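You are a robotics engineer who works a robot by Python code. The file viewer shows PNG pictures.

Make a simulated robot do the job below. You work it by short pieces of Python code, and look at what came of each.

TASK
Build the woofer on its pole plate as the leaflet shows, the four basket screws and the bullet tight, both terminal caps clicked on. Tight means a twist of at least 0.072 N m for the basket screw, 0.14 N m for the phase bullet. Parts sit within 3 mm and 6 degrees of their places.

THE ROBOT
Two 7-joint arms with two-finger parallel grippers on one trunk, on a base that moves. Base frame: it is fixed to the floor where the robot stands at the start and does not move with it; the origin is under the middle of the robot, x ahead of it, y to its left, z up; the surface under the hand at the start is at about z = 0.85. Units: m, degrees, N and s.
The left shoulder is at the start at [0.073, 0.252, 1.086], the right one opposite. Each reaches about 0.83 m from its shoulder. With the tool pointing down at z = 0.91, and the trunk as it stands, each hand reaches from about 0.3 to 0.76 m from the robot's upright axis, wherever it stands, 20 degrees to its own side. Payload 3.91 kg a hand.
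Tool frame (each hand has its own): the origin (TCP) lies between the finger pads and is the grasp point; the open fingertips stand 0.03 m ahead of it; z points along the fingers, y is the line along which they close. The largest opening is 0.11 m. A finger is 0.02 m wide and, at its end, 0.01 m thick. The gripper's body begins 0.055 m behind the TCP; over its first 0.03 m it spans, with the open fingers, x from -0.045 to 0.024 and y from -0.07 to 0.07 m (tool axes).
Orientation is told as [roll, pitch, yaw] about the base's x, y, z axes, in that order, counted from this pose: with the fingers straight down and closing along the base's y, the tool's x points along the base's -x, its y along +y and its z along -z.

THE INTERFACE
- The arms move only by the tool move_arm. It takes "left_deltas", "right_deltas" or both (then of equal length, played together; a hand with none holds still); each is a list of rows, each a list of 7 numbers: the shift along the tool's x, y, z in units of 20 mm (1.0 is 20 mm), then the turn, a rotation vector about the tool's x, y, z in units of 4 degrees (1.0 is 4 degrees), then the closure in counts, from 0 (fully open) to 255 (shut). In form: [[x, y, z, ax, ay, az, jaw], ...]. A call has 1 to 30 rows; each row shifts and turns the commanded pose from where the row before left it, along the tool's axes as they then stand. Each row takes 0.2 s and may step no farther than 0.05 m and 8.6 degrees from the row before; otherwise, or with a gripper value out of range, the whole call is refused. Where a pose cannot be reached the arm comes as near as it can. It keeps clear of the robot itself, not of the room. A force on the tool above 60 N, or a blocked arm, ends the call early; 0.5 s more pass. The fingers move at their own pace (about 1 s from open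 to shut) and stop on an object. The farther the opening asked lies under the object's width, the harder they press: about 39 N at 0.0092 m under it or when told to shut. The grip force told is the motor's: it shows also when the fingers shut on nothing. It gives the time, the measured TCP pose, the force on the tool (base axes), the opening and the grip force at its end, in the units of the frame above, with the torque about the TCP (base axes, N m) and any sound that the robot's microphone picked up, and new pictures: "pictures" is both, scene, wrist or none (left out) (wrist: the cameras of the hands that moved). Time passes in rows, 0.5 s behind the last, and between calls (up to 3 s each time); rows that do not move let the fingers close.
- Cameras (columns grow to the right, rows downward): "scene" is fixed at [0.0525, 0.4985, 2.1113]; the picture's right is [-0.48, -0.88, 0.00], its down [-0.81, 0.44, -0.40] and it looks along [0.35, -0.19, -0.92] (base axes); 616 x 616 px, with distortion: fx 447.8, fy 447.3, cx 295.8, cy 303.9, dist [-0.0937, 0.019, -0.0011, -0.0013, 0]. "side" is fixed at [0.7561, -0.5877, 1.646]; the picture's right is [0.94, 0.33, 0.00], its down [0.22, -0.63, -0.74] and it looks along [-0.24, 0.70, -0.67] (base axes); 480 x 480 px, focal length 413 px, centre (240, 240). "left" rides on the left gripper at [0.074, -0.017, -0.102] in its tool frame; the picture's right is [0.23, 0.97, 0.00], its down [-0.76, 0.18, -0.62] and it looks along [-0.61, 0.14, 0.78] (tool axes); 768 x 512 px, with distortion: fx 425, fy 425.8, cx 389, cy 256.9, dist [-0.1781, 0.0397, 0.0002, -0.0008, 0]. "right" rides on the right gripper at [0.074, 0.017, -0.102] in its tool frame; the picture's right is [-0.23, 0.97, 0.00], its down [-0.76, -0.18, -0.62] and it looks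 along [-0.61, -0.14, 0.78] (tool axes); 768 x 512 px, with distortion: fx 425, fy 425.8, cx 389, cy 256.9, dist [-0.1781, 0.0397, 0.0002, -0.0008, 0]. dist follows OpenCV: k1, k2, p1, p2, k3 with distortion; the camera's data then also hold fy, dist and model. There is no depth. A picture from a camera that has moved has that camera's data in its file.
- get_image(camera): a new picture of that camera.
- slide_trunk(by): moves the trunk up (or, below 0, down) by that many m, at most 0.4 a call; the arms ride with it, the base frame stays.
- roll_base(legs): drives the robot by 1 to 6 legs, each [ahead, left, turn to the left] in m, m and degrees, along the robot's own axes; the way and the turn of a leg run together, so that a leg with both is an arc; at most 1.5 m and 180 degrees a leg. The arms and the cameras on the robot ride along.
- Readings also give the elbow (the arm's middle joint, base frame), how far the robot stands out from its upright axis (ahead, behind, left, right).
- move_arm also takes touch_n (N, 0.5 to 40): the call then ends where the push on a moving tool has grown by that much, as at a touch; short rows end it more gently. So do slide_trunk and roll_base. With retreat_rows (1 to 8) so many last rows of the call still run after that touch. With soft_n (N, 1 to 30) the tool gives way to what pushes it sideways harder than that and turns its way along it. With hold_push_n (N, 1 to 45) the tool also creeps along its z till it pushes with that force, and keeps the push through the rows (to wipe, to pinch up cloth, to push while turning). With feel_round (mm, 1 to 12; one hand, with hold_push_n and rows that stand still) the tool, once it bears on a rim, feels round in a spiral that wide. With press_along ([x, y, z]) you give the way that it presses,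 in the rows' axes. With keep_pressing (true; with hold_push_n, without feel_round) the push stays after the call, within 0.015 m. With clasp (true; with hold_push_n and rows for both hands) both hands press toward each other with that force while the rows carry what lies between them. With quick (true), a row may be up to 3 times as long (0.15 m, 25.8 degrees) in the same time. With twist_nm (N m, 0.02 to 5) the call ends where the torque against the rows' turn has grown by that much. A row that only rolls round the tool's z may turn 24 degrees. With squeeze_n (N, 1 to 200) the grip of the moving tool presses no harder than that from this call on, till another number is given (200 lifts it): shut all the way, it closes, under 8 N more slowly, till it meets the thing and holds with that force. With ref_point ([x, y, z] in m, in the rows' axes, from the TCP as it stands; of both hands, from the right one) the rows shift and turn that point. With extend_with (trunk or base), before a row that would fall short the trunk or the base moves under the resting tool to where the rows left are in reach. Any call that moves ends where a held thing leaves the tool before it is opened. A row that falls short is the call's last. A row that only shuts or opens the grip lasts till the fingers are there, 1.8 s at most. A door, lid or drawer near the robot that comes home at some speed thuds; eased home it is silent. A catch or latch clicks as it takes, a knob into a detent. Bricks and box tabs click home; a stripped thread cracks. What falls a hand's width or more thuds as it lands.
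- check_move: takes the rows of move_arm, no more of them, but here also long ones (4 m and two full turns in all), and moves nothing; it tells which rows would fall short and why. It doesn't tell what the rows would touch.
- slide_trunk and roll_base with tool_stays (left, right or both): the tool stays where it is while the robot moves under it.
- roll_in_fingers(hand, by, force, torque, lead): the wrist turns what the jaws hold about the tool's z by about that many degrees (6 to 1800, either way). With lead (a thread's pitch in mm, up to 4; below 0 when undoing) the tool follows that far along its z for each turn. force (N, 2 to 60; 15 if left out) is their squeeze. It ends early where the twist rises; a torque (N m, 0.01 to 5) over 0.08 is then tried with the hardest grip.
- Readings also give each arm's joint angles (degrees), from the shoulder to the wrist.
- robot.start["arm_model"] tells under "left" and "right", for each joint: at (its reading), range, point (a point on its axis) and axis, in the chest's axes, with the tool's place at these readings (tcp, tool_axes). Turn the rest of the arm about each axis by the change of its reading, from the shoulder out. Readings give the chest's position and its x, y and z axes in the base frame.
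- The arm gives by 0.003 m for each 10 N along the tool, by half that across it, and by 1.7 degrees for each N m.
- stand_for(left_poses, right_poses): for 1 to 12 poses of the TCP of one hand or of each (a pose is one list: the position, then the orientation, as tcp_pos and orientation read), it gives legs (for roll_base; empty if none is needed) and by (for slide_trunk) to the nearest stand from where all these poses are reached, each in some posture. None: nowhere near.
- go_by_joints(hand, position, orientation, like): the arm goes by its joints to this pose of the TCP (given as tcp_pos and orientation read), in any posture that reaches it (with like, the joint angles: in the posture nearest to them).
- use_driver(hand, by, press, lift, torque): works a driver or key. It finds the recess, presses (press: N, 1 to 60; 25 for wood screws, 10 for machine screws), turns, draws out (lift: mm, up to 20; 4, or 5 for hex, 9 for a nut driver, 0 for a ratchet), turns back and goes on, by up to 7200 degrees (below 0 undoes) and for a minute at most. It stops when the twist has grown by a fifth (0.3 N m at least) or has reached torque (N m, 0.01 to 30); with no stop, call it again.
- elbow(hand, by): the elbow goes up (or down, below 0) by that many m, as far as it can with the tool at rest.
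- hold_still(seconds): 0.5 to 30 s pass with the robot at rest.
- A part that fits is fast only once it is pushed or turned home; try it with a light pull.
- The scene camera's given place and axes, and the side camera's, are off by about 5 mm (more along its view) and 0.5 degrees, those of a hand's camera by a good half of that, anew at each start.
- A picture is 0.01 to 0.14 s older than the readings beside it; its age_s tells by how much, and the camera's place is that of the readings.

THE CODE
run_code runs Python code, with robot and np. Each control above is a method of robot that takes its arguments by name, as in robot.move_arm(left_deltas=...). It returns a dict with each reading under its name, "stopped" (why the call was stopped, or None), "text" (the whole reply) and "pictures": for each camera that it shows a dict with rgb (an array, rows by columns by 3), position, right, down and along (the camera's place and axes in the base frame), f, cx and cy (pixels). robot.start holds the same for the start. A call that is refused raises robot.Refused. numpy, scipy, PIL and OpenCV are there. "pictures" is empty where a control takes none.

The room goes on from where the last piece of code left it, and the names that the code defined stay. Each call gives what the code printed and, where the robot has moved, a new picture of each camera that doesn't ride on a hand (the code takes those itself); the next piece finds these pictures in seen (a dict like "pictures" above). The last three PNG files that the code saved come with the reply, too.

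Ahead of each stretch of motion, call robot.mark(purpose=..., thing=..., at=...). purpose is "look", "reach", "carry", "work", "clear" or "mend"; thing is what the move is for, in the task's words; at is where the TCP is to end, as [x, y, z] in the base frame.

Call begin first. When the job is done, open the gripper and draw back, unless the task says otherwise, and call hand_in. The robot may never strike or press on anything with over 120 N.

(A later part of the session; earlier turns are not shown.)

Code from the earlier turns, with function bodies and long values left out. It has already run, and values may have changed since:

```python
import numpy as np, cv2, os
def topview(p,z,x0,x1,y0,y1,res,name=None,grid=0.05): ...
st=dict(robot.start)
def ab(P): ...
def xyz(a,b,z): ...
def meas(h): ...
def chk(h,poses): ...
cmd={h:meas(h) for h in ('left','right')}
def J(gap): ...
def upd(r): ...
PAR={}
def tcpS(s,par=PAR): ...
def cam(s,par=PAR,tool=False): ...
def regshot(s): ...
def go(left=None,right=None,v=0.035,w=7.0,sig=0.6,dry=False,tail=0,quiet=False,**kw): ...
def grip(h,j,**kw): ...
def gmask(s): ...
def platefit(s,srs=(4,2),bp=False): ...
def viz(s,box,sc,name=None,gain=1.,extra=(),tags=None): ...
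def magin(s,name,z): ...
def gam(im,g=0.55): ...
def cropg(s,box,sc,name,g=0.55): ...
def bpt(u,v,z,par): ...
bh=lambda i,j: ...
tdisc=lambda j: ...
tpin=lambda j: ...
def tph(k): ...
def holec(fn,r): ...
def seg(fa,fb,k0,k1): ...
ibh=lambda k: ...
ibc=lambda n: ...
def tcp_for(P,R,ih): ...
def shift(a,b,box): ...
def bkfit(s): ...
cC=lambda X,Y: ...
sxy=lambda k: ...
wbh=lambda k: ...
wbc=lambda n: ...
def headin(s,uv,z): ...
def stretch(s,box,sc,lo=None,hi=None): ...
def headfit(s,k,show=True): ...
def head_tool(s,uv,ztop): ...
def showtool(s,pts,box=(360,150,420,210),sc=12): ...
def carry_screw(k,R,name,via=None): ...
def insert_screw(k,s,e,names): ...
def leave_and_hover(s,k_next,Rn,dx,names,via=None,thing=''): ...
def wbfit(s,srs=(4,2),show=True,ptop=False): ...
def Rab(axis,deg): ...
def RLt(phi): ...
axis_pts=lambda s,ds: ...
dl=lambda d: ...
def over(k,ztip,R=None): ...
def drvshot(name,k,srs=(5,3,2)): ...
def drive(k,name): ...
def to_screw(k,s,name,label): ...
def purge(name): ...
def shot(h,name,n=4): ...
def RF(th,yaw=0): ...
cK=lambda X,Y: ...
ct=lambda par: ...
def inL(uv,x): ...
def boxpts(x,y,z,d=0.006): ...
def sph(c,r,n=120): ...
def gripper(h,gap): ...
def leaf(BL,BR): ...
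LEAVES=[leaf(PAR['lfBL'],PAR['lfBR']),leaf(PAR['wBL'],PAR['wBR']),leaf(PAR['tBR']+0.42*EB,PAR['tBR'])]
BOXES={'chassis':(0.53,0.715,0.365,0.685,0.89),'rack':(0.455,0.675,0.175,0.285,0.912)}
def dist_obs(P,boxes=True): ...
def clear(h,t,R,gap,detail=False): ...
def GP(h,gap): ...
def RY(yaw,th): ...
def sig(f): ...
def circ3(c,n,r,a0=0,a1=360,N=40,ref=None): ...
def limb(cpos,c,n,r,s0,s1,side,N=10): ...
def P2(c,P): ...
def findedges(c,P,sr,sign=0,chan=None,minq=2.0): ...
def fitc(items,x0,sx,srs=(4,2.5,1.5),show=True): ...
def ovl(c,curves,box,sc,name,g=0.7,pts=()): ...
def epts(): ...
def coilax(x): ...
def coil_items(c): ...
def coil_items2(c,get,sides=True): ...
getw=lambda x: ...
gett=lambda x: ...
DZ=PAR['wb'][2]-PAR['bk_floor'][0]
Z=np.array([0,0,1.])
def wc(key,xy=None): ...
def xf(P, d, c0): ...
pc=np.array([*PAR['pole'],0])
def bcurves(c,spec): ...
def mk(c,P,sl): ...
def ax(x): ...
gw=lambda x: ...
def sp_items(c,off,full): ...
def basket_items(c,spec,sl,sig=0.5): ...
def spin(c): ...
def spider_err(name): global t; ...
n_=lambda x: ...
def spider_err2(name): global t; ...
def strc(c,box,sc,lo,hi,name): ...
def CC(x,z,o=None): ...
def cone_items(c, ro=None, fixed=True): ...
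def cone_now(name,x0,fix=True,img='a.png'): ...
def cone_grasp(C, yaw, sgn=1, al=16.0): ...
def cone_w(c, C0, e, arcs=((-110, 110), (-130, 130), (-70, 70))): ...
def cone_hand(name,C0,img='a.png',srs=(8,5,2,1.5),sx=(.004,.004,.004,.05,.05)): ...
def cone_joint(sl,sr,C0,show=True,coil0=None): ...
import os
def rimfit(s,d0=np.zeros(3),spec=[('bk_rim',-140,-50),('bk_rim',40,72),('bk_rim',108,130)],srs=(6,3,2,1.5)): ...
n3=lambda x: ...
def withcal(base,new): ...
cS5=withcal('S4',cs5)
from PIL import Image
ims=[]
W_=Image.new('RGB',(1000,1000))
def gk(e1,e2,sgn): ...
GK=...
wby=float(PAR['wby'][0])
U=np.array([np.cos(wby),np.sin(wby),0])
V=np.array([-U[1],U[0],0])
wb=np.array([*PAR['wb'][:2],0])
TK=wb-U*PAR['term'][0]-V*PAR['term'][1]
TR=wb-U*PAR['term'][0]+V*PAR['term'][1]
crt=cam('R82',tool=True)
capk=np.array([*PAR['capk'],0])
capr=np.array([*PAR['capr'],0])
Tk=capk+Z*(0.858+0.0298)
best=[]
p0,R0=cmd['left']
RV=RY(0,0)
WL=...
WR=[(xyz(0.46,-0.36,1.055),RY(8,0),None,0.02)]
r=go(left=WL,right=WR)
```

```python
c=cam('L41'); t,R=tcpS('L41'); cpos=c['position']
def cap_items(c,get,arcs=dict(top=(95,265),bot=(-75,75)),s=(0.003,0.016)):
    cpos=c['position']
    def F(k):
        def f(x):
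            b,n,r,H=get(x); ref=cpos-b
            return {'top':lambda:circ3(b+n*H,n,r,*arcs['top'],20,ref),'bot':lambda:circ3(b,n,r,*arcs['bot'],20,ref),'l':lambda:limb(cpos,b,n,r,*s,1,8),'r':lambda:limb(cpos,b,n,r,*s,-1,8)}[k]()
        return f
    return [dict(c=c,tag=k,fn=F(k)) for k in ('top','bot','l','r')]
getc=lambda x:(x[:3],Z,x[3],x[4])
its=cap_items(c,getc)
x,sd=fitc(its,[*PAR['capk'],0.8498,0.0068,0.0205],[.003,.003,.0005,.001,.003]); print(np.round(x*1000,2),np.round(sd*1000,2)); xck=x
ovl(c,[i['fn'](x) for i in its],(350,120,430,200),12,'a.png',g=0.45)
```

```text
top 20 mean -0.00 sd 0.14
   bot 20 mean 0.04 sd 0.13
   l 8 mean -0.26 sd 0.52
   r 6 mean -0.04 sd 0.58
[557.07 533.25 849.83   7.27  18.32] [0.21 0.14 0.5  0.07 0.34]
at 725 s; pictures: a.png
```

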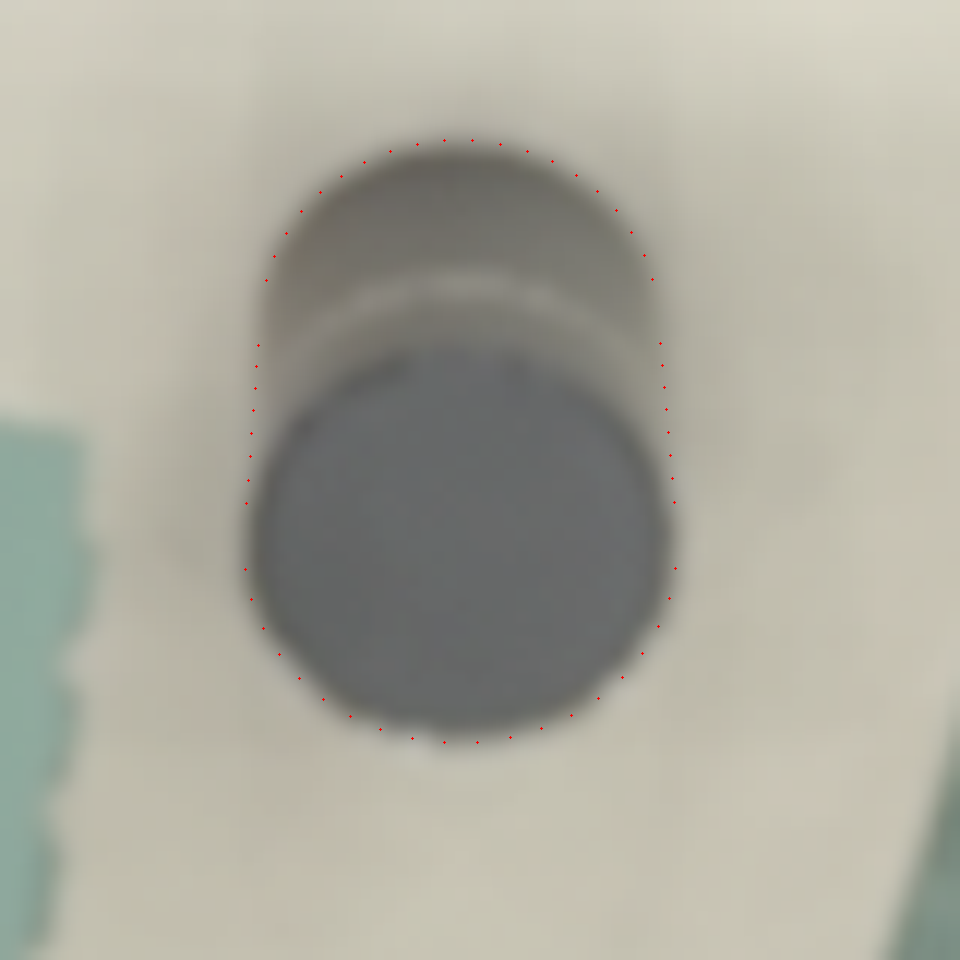

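```python
p0,R0=cmd['left']
Tk=np.array([xck[0],xck[1],xck[2]+0.0055+0.0298]); d=Tk-t; print(d)
r=go(left=[(p0+d*[1,1,0.5],R0,None,0.01),(p0+d,R0,None,0.006)],touch_n=4); print(r['stopped'])
shot('left','L42',4); regshot('L42')
c=cam('L42'); t,R=tcpS('L42')
x,sd=fitc(cap_items(c,getc),xck,[.003,.003,.001,1e-6,1e-6],show=False); print('in tool',R.T@(x[:3]-t)*1000)
ovl(c,[i['fn'](x) for i in cap_items(c,getc)],(320,120,470,250),6,'a.png',g=0.5)
if abs((R.T@(x[:3]-t))[0])<0.003:
    r=grip('left',255,squeeze_n=30)
    shot('left','L43',6); regshot('L43')
    ovl(cam('L43'),[],(320,120,470,250),6,'b.png',g=0.5)
```

```text
[ 0.00402934  0.00222665 -0.03987577]
left ab [0.7044 0.313 ] [0.5577, 0.5321, 0.8835] [0.0, -0.1, 19.5] F [0.0, 0.1, 0.4] T [0.02, -0.04, -0.01] gap 0.0241 grip 0.0 err [-1.2 -0.6  0.6] q [84.6, 37.3, -68.8, 41.1, 73.0, -81.8, 1.5]
None
in tool [ 0.45856515  0.28233171 34.05705355]
left ab [0.7043 0.313 ] [0.5576, 0.5321, 0.8834] [0.0, -0.1, 19.5] F [0.0, 0.6, 0.3] T [0.01, 0.04, 0.0] gap 0.0137 grip 29.3 err [-1.3 -0.6  0.5] q [84.6, 37.3, -68.8, 41.1, 73.0, -81.8, 1.5]
at 729 s; pictures: scene, side, a.png, b.png
```

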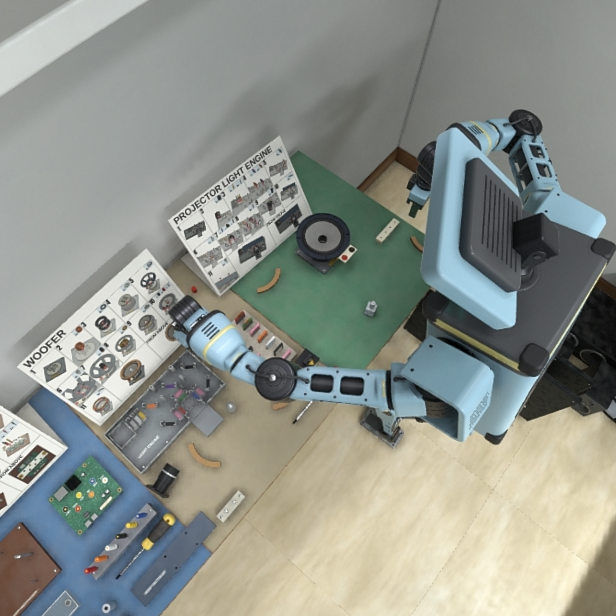

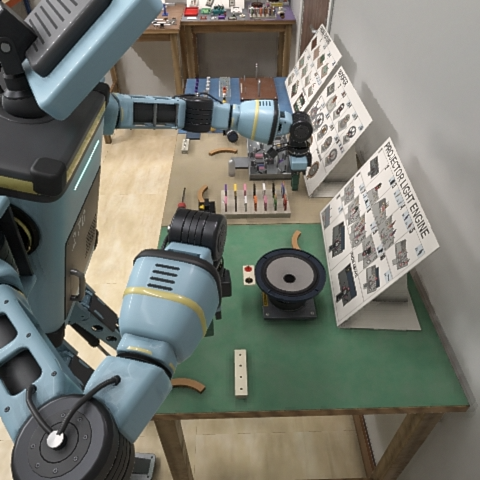

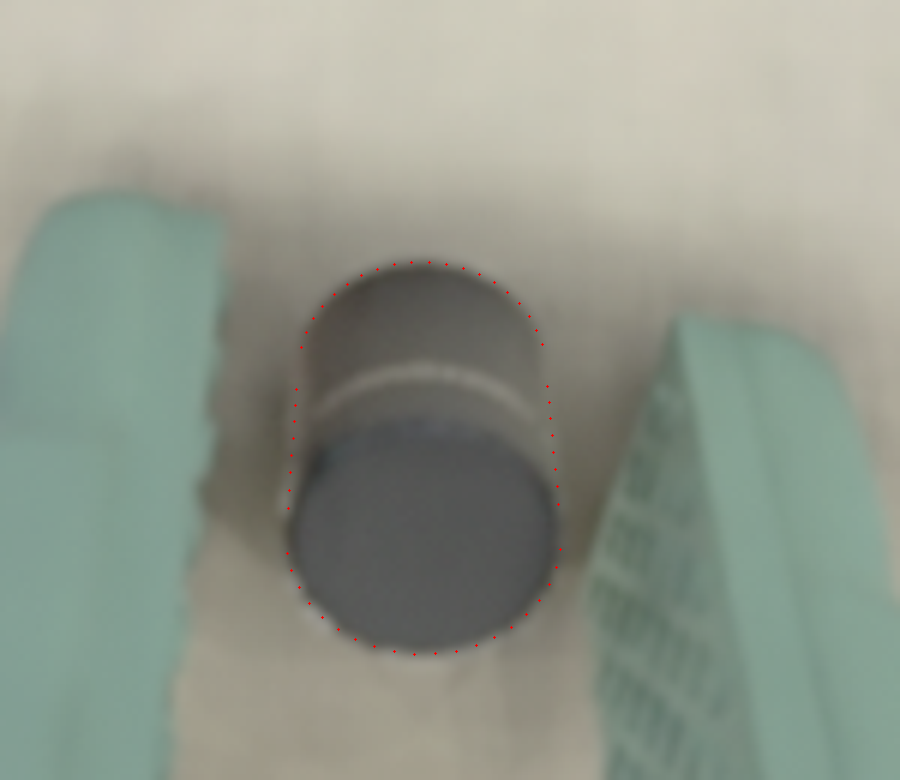

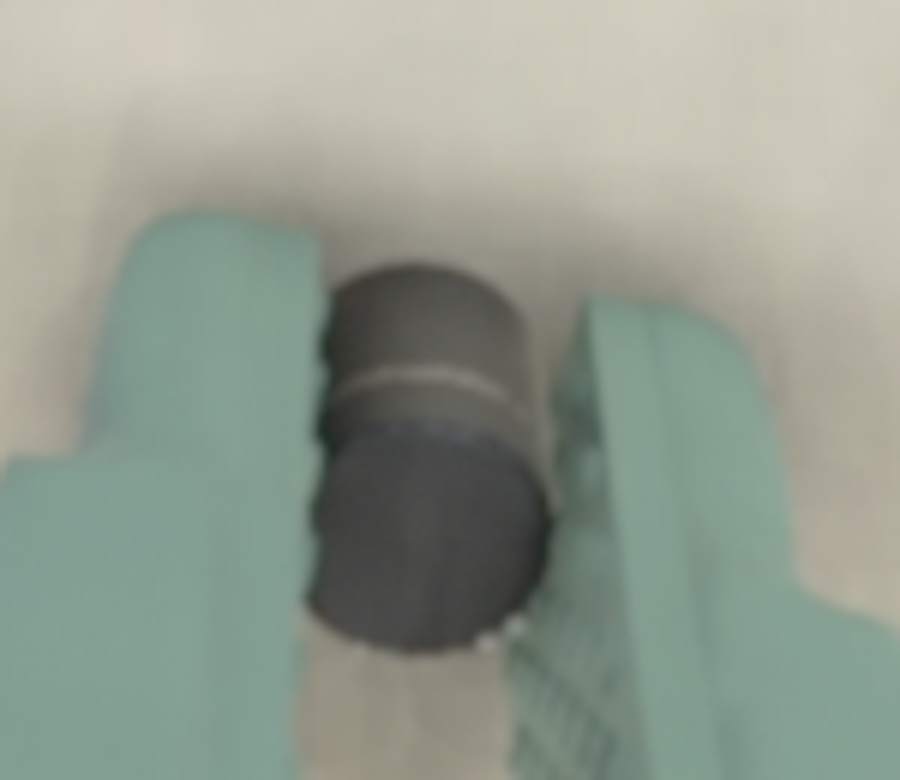

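```python
ihk=np.array([0.00046,0,0.03406])
cmd['left']=meas('left'); p0,R0=cmd['left']
Th=tcp_for(TK+Z*0.960,RV,ihk)
robot.mark(purpose='carry',thing='black terminal cap',at=tcp_for(TK+Z*0.9434,RV,ihk).tolist())
W=[(p0+Z*0.03,R0,None,0.012),(p0+Z*0.09-0.015*U,RV,None,0.03),(xyz(0.56,-0.09,1.02),RV,None,0.045),(Th+Z*0.018,RV,None,0.02),(Th,RV,None,0.008)]
print(chk('left',[(w[0],w[1]) for w in W]))
r=go(left=W); print(r['stopped'])
shot('left','L44',6); regshot('L44'); shot('right','R84',6); regshot('R84')
cropg('L44',(260,60,580,300),3.4,'a.png',g=0.55)
cropg('R84',(620,150,768,290),7,'b.png',g=0.6)
```

```text
every row is in reach
left ab [ 0.5435 -0.1758] [0.5709, 0.0177, 0.9943] [-0.1, 0.2, 20.0] F [0.3, -0.1, 0.0] T [-0.02, -0.01, 0.03] gap 0.0137 grip 29.2 err [1.1 1.  0.2] q [92.6, 5.9, -79.0, 88.0, 75.8, -98.6, 79.9]
None
at 734 s; pictures: scene, side, a.png, b.png
```

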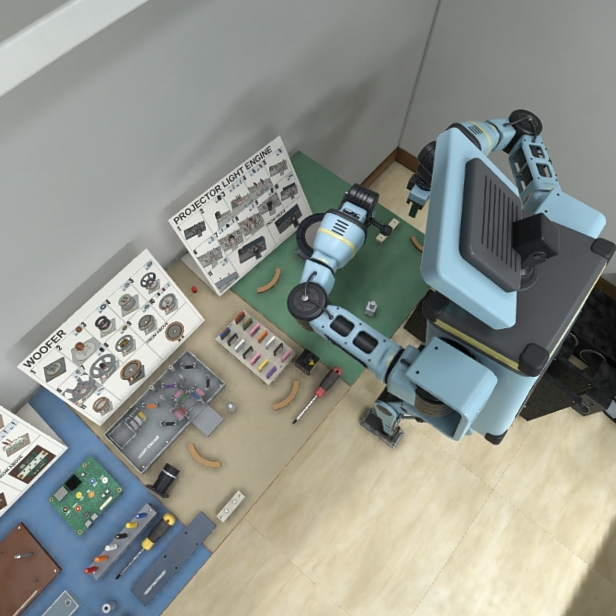

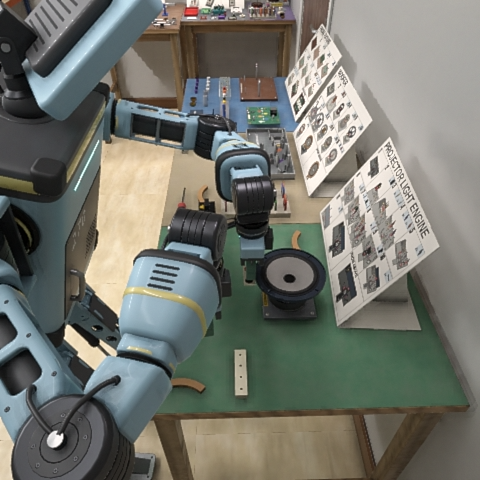

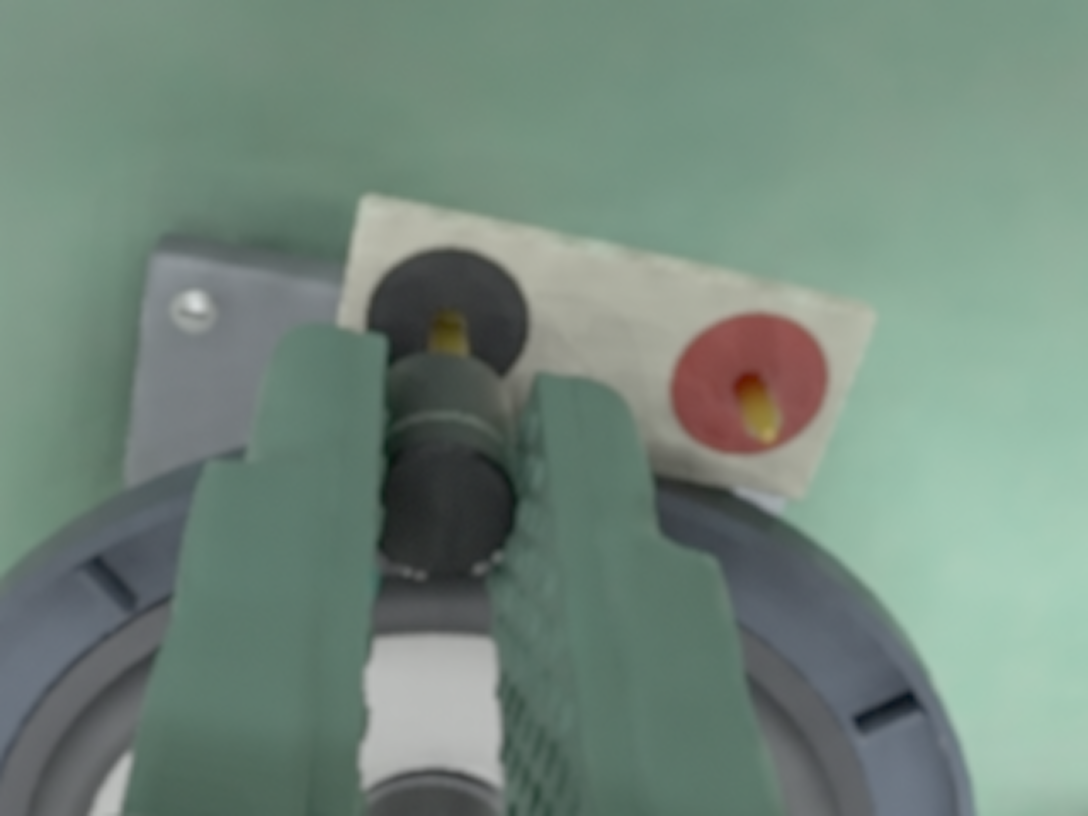

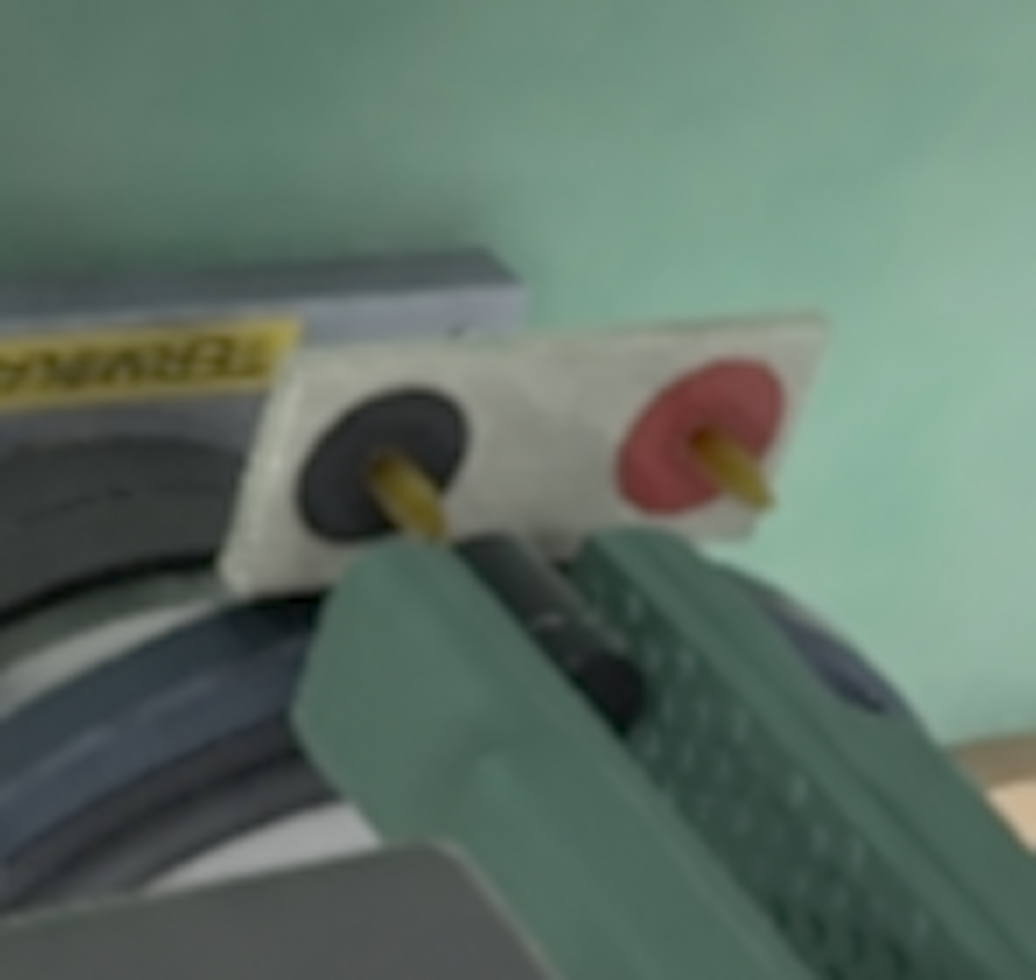

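```python
def term_fit(s,arcsK,arcsR,show=True,box=(330,110,530,240)):
    c=cam(s); ref=c['position']-TK
    # x: shift(3), r, half spacing
    mid=(TK+TR)/2+Z*0.9434
    its=[dict(c=c,tag='K',fn=(lambda a:lambda x:circ3(mid+x[:3]-V*x[4],Z,x[3],*a,30,ref))(a)) for a in arcsK]+[dict(c=c,tag='R',fn=(lambda a:lambda x:circ3(mid+x[:3]+V*x[4],Z,x[3],*a,30,ref))(a)) for a in arcsR]
    x,sd=fitc(its,[0,0,0,0.009,0.018],[.003,.003,.0008,.0005,.0001],srs=(6,3,2),show=show)
    if show: print('term',np.round(x*1000,2),np.round(sd*1000,2))
    ovl(c,[i['fn'](x) for i in its],box,5,'a.png',g=0.55)
    return mid+x[:3]-V*x[4],mid+x[:3]+V*x[4],x
K,Rr_,xt=term_fit('L44',[(-115,85)],[(-170,170)])
t,R=tcpS('L44')
ct_=cam('L44',tool=True)
its=[i for i in cap_items(ct_,lambda x:(x[:3],np.array([x[3],x[4],-1.]),xck[3],xck[4]),arcs=dict(top=(120,240),bot=(-55,45))) if i['tag'] in('top','bot')]
c43=cam('L43',tool=True)
its43=[i for i in cap_items(c43,lambda x:(x[:3],np.array([x[3],x[4],-1.]),xck[3],xck[4]),arcs=dict(top=(120,240),bot=(-70,45))) if i['tag'] in('top','bot')]
for nm,I in (('43',its43),('44',its)):
    x,sd=fitc(I,[*ihk,0,0],[.002,.002,.0001,.03,.03],srs=(2,1.5)); print(nm,np.round(x*1000,2))
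B=t+R@ihk; print('cap - pin',(B-K)*1000)
ovl(cam('R84'),[circ3(B,Z,0.007),circ3(B+Z*0.0183,Z,0.007),circ3(K,Z,xt[3]),circ3(Rr_,Z,xt[3]),np.array([K+Z*z for z in np.arange(0,0.0121,0.002)])],(620,150,768,290),7,'b.png',g=0.6)
```

```text
K 30 mean -0.05 sd 0.06
   R 30 mean 0.06 sd 0.09
term [-1.08  0.32 -0.11  9.29 17.98] [0.2  0.22 0.6  0.04 0.07]
   top 20 mean -0.02 sd 0.30
   bot 20 mean -0.02 sd 0.19
43 [ 0.36 -0.09 34.06 -4.44 -4.71]
   top 15 mean 0.02 sd 0.49
   bot 19 mean -0.07 sd 0.41
44 [  0.63  -0.04  34.06 -12.42  -7.97]
cap - pin [ 2.4130121   0.53556585 17.16244586]
at 734 s; pictures: a.png, b.png
```

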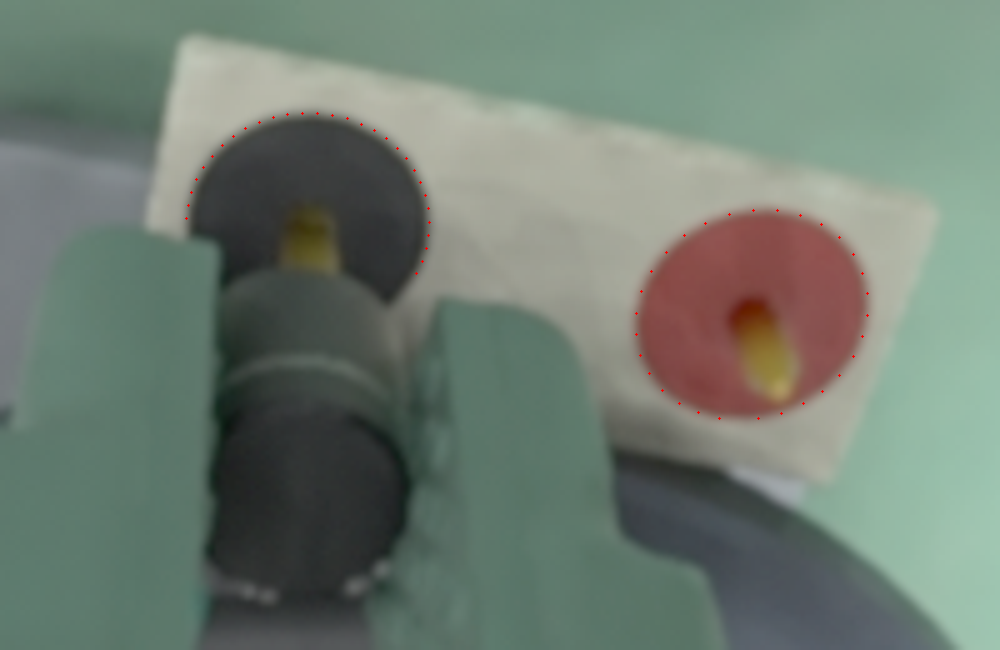

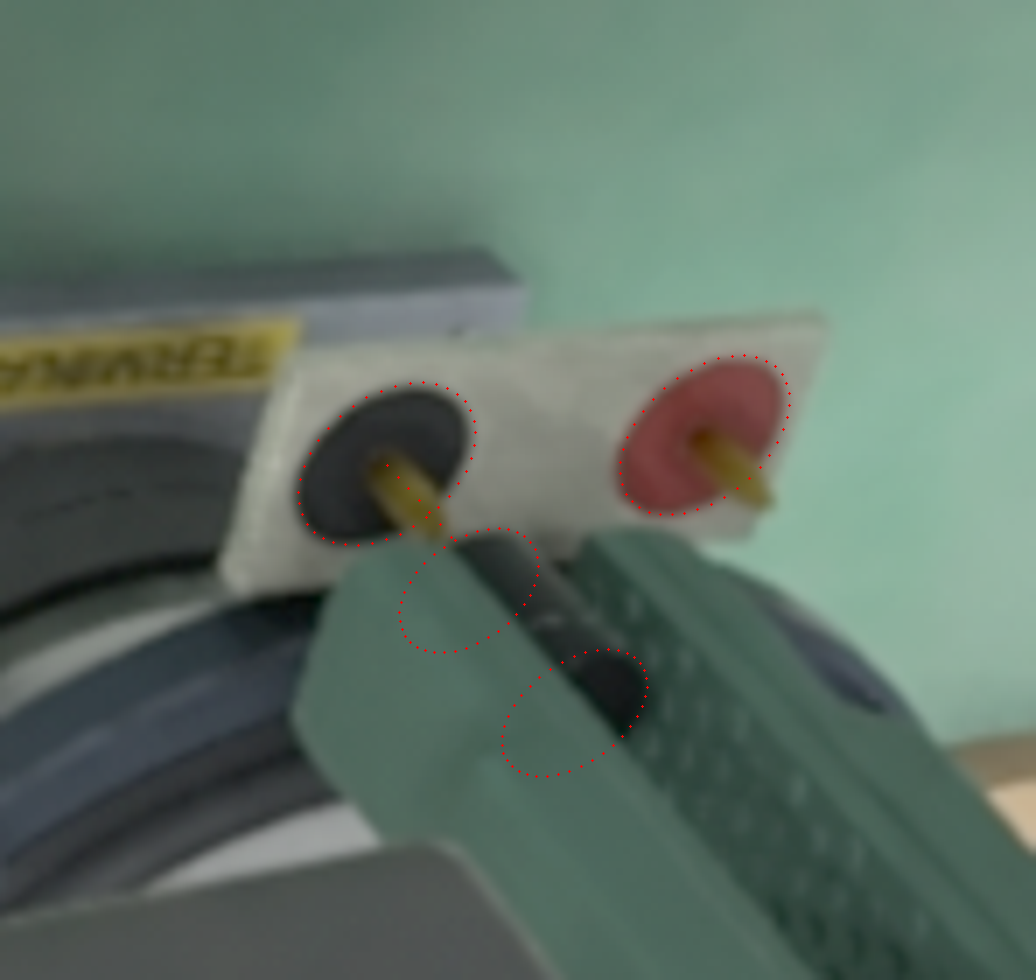

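```python
p0,R0=cmd['left']
r=go(left=[(p0+[-0.0022,-0.0004,-0.0042],R0,None,0.0025)],touch_n=3); print(r['stopped'])
shot('left','L45',6); regshot('L45')
K,Rr_,xt=term_fit('L45',[(-95,75)],[(-170,170)],show=False); t,R=tcpS('L45'); B=t+R@ihk; print(np.round(xt*1000,2),'cap - pin',(B-K)*1000)
```

```text
left ab [ 0.5409 -0.1759] [0.5685, 0.0167, 0.9888] [-0.1, 0.3, 20.0] F [-0.7, -0.5, -0.5] T [0.01, 0.01, 0.02] gap 0.0137 grip 29.4 err [ 0.9  0.4 -1.1] q [92.0, 6.0, -79.3, 88.5, 75.4, -98.3, 80.2]
None
[-0.37  0.47  0.06  9.3  18.  ] cap - pin [-0.22271911 -0.363698   11.82788586]
at 736 s; pictures: scene, side, a.png
```

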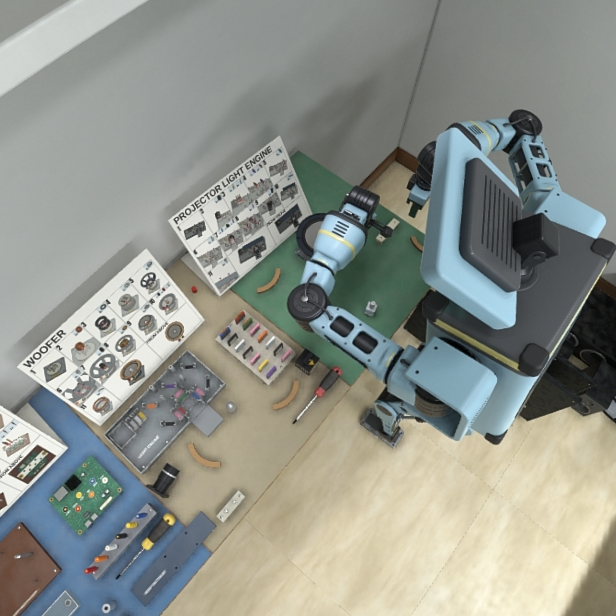

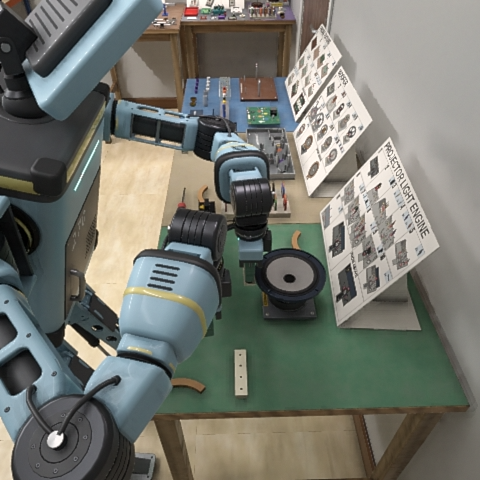

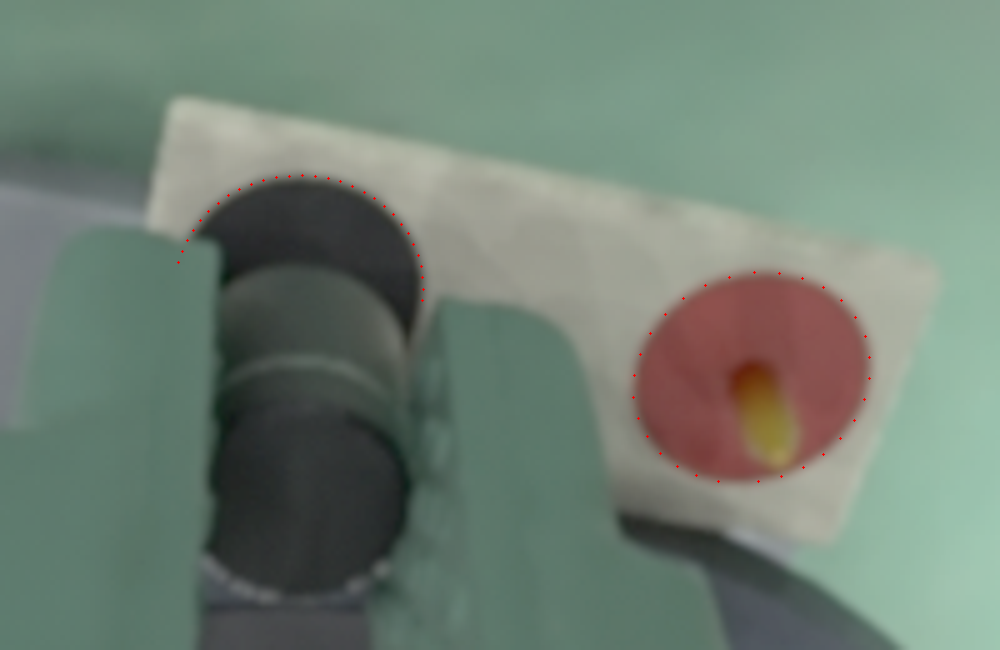

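```python
p0,R0=cmd['left']
robot.mark(purpose='work',thing='black terminal cap',at=(p0-Z*0.012).tolist())
r=go(left=[(p0+[0.0001,0.0002,-0.004],R0,None,0.002),(p0+[0.0001,0.0002,-0.0175],R0,None,0.002)],touch_n=16); print(r['text'][:1500])
shot('left','L46',6); regshot('L46'); shot('right','R85',6); regshot('R85')
K,Rr_,xt=term_fit('L46',[(-40,40)],[(-170,170)],show=False); t,R=tcpS('L46'); B=t+R@ihk; print(np.round(xt*1000,2),'cap - pin',(B-K)*1000)
cropg('R85',(620,150,768,290),7,'b.png',g=0.6)
```

```text
TEXT: ['heard: snap']
left ab [ 0.5425 -0.1751] [0.5698, 0.018, 0.9768] [-0.1, 0.1, 20.0] F [-1.3, -0.1, 10.9] T [0.04, 0.08, -0.01] gap 0.0137 grip 28.8 err [2.1 1.5 4.4] q [90.9, 6.1, -80.0, 88.1, 74.2, -97.3, 79.8]
t: 738.1
left_tcp_pos: [0.5698, 0.018, 0.9768]
left_orientation: [-0.1, 0.1, 20.0]
left_force: [-1.3, -0.1, 10.9]
left_ft_torque: [0.04, 0.08, -0.01]
left_finger_gap: 0.0137
left_grip_force: 28.8
left_joint angles: [90.9, 6.1, -80.0, 88.1, 74.2, -97.3, 79.8]
left_elbow: [0.3942, 0.2677, 1.1344]
right_tcp_pos: [0.5522, -0.1837, 1.057]
right_orientation: [0.0, 0.0, 27.4]
right_force: [-0.3, 0.0, 0.6]
right_ft_torque: [0.02, 0.01, 0.04]
right_finger_gap: 0.0306
right_grip_force: 0.0
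right_joint angles: [100.8, 54.6, -77.9, 129.8, -87.6, 97.9, -112.6]
right_elbow: [0.5466, -0.4895, 1.2018]
left joints allow a turn about the tool's z of: [250.0, -100.0]
trunk travel left (down, up): [-0.474, 0.04]
robot x, y, heading: [0.139, -0.0956, 19.9]
stands out: [0.486, 0.28, 0.321, 0.575]
chest position: [0.1569, -0.0916, 1.226]
chest axes: [[0.9026, 0.3251, -0.2822], [-0.3389, 0.9408, -0.0001], [0.2655, 0.0957, 0.9593]]
heard: snap
[-0.86  0.68 -0.43  9.31 17.94] cap - pin [-0.1442119   0.00059816  0.04258107]
at 738 s; pictures: scene, side, a.png, b.png
```

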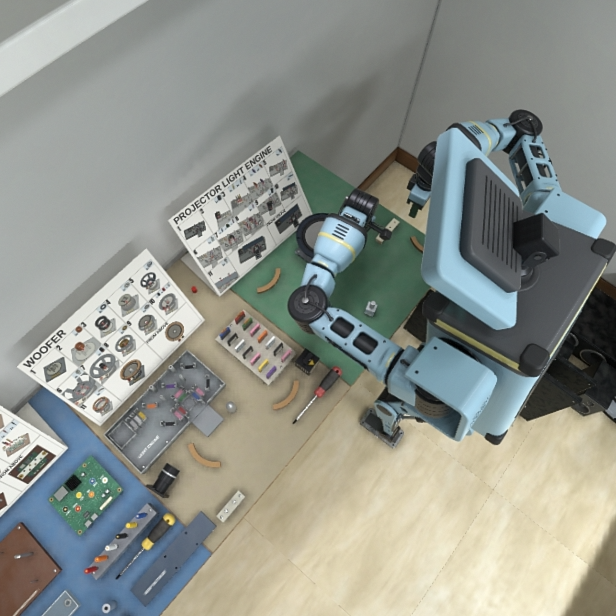

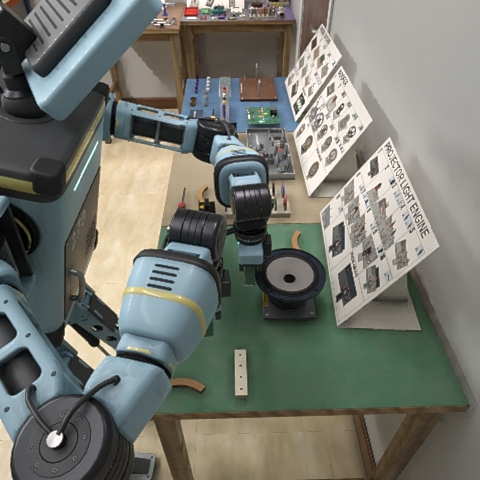

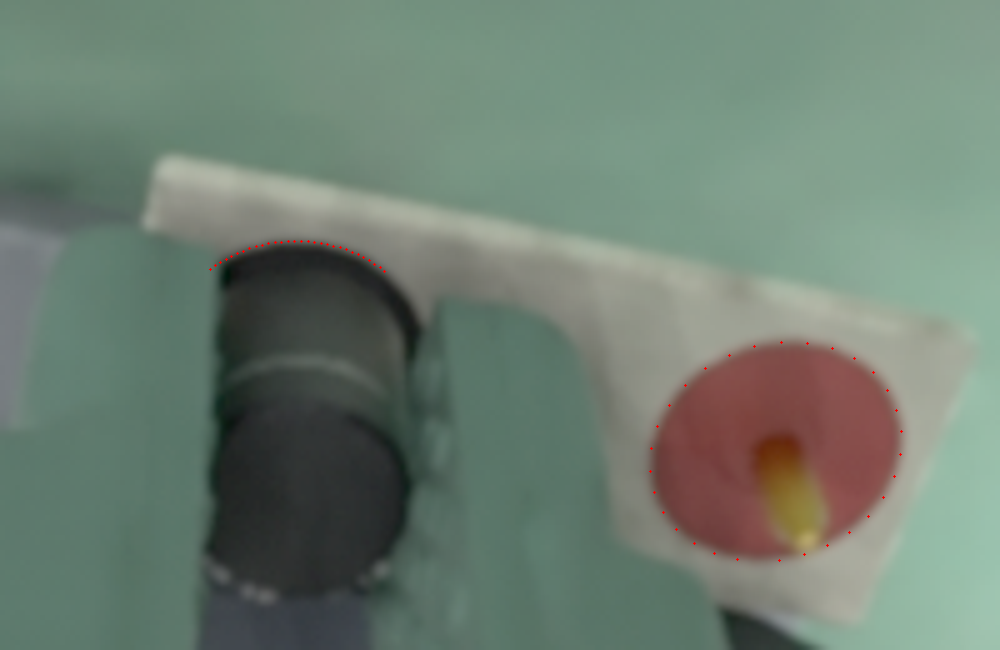

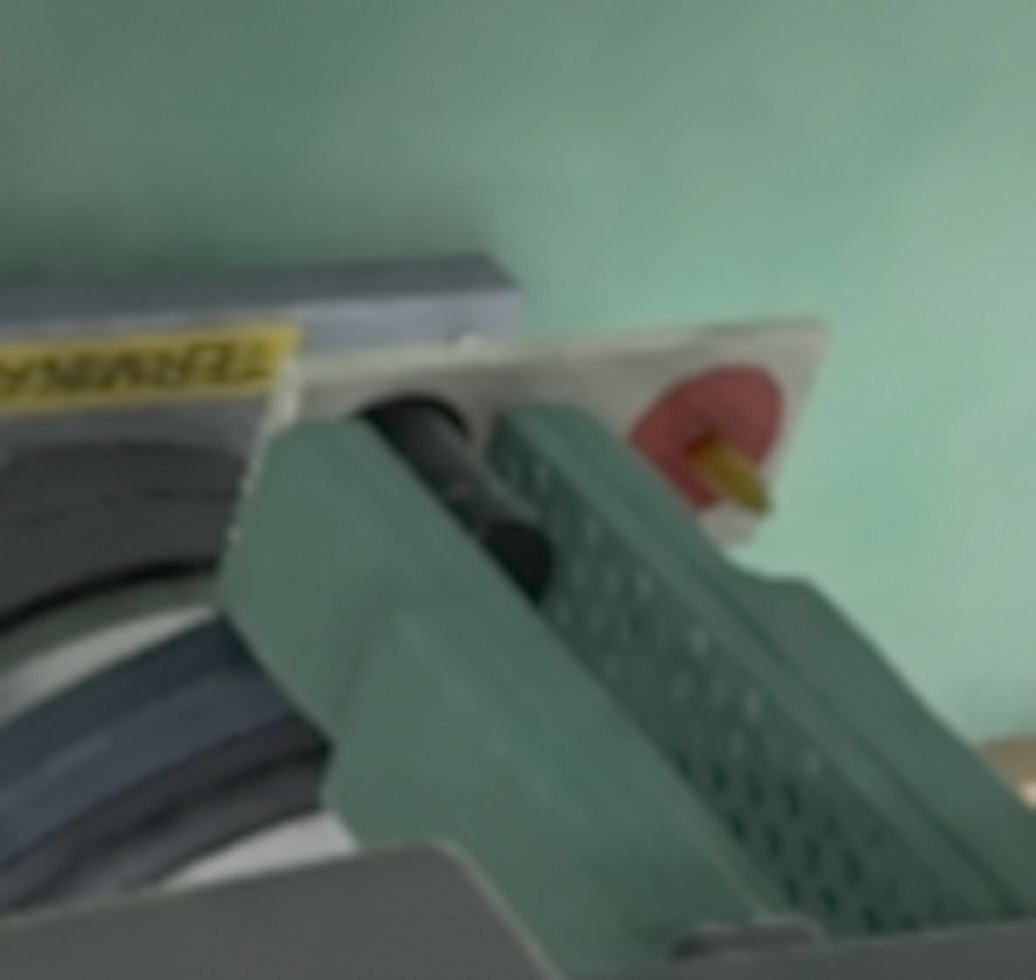

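```python
p0,R0=cmd['left']
r=go(left=[(p0+Z*0.0068+[0.0005,0.0003,0],R0,None,0.0017)],tail=2); print(r['text'][-300:])
shot('left','L47',6); regshot('L47')
K,Rr_,xt=term_fit('L47',[(-40,40)],[(-170,170)],show=False); t,R=tcpS('L47'); B=t+R@ihk; print(np.round(xt*1000,2),'cap - pin',(B-K)*1000)
```

```text
TEXT: ['heard: pop']
left ab [ 0.5431 -0.1763] [0.5707, 0.0171, 0.9799] [-0.1, 0.2, 20.0] F [-1.7, 0.9, -0.4] T [0.02, 0.05, 0.0] gap 0.0137 grip 28.8 err [2.5 0.3 0.7] q [91.8, 6.1, -80.7, 87.9, 75.3, -96.9, 80.0]
's z of: [250.0, -100.0]
trunk travel left (down, up): [-0.474, 0.04]
robot x, y, heading: [0.139, -0.0956, 19.9]
stands out: [0.486, 0.28, 0.321, 0.575]
chest position: [0.1571, -0.0914, 1.2263]
chest axes: [[0.9028, 0.3251, -0.2816], [-0.3389, 0.9408, -0.0001], [0.2648, 0.0955, 0.9595]]
heard: pop
[1.000e-02 6.400e-01 1.700e-01 9.330e+00 1.801e+01] cap - pin [ 0.10902532 -0.26564884  3.15601925]
at 740 s; pictures: scene, side, a.png
```

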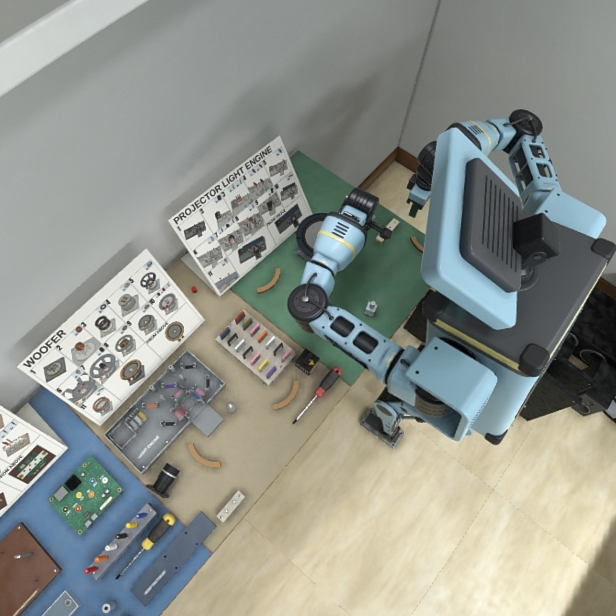

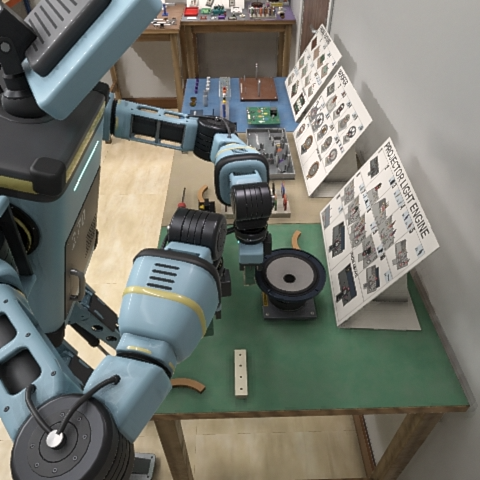

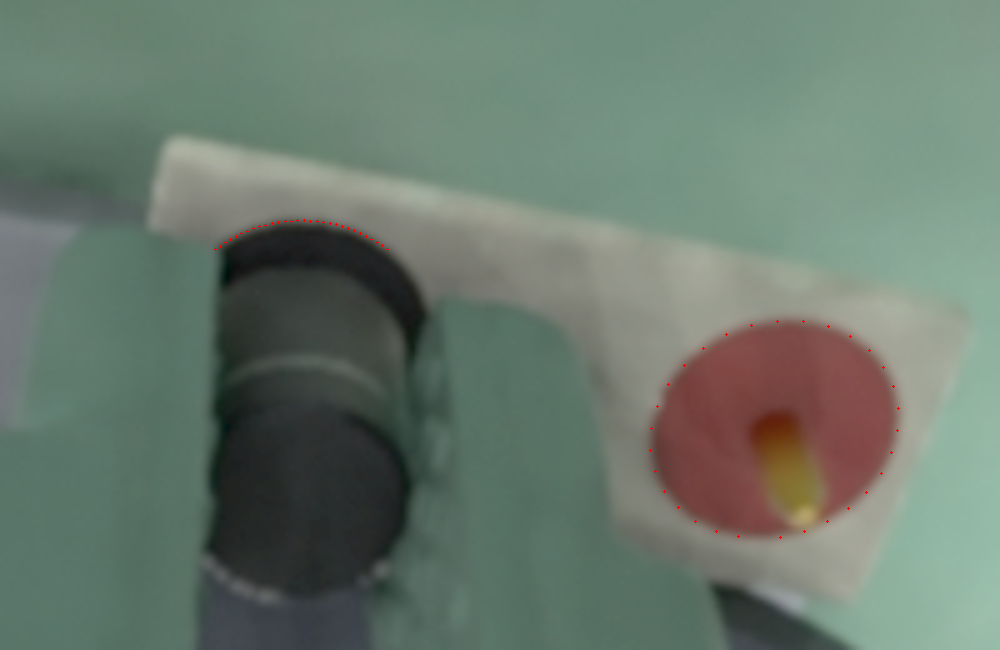

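```python
p0,R0=cmd['left']
robot.mark(purpose='mend',thing='black terminal cap',at=(meas('left')[0]-Z*0.003).tolist())
r=go(left=[(p0+Z*0.0085,R0,None,0.004)],quiet=True)
p1,R0=cmd['left']
r=go(left=[(p1-Z*0.008-[0.0003,0,0],R0,None,0.003),(p1-Z*0.0160-[0.0005,0,0],R0,None,0.002)],touch_n=18); print(r['text'][-60:])
shot('left','L48',6); regshot('L48')
K,Rr_,xt=term_fit('L48',[(-40,40)],[(-170,170)],show=False); t,R=tcpS('L48'); B=t+R@ihk; print(np.round(xt*1000,2),'cap - pin',(B-K)*1000)
```

```text
TEXT: ['heard: snap']
left ab [ 0.5414 -0.175 ] [0.5687, 0.0177, 0.9778] [-0.1, 0.1, 20.0] F [-1.0, 2.5, 14.0] T [0.08, 0.05, 0.01] gap 0.0137 grip 29.5 err [1.  0.9 6.1] q [91.3, 6.1, -80.7, 88.0, 74.8, -96.8, 79.9]
389, 0.9408, -0.0003], [0.2643, 0.0955, 0.9597]]
heard: snap
[-0.73  1.41 -0.1   9.34 17.98] cap - pin [-0.30019076 -0.19202809  0.47531727]
at 743 s; pictures: scene, side, a.png
```

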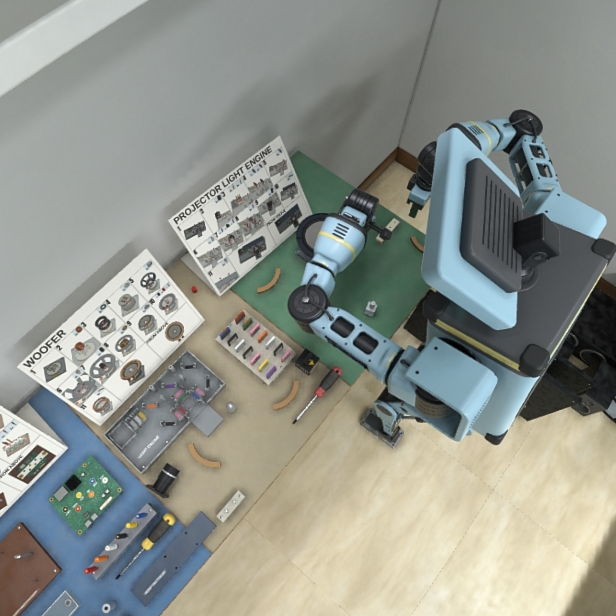

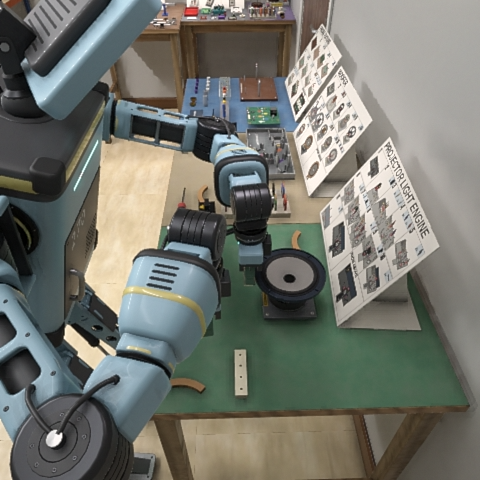

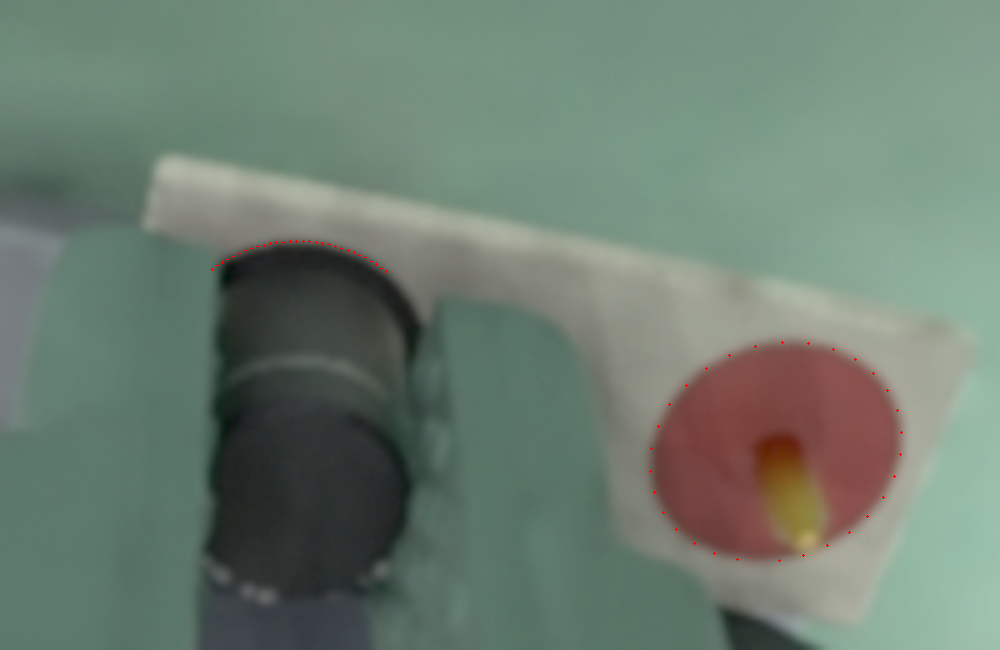

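```python
def light_pull(h,target=1.8,k=3.0):
    f=np.array(st[h+'_force'])[2]
    for i in range(3):
        dz=(f+(0.3 if i==0 else target))/k*1e-3*(0.95 if i==0 else 1)
        p,R=cmd[h]; n=max(1,int(abs(dz)/0.0018)+1); dl=R.T@(Z*dz)/0.02/n
        rows=[[*dl,0,0,0,255]]*n+[[0,0,0,0,0,0,255]]*4
        r=robot.move_arm(**{h+'_deltas':rows}); upd(r); cmd[h]=(p+Z*dz,R)
        m=r.get(h+'_mean force',r[h+'_force']); f=m[2]
        print(round(dz*1000,2),m,r[h+'_force'],[l for l in r['text'].split('\n') if 'heard' in l])
        if f<-1.1 or 'heard' in r['text']: break
robot.mark(purpose='work',thing='black terminal cap',at=meas('left')[0].tolist())
light_pull('left')
shot('left','L49',6); regshot('L49')
K,Rr_,xt=term_fit('L49',[(-40,40)],[(-170,170)],show=False); t,R=tcpS('L49'); B=t+R@ihk; print(np.round(xt*1000,2),'cap - pin',(B-K)*1000)
```

```text
4.53 [-0.51, 0.24, 2.36] [-0.6, -1.1, 2.7] []
1.39 [0.07, -0.07, -0.03] [-0.2, 0.8, -0.4] []
0.59 [-0.16, -0.47, -3.67] [-0.3, 0.7, -4.0] []
[-0.67  1.36 -0.09  9.33 17.98] cap - pin [-0.31139071 -0.19984391  0.50943319]
at 747 s; pictures: scene, side, a.png
```

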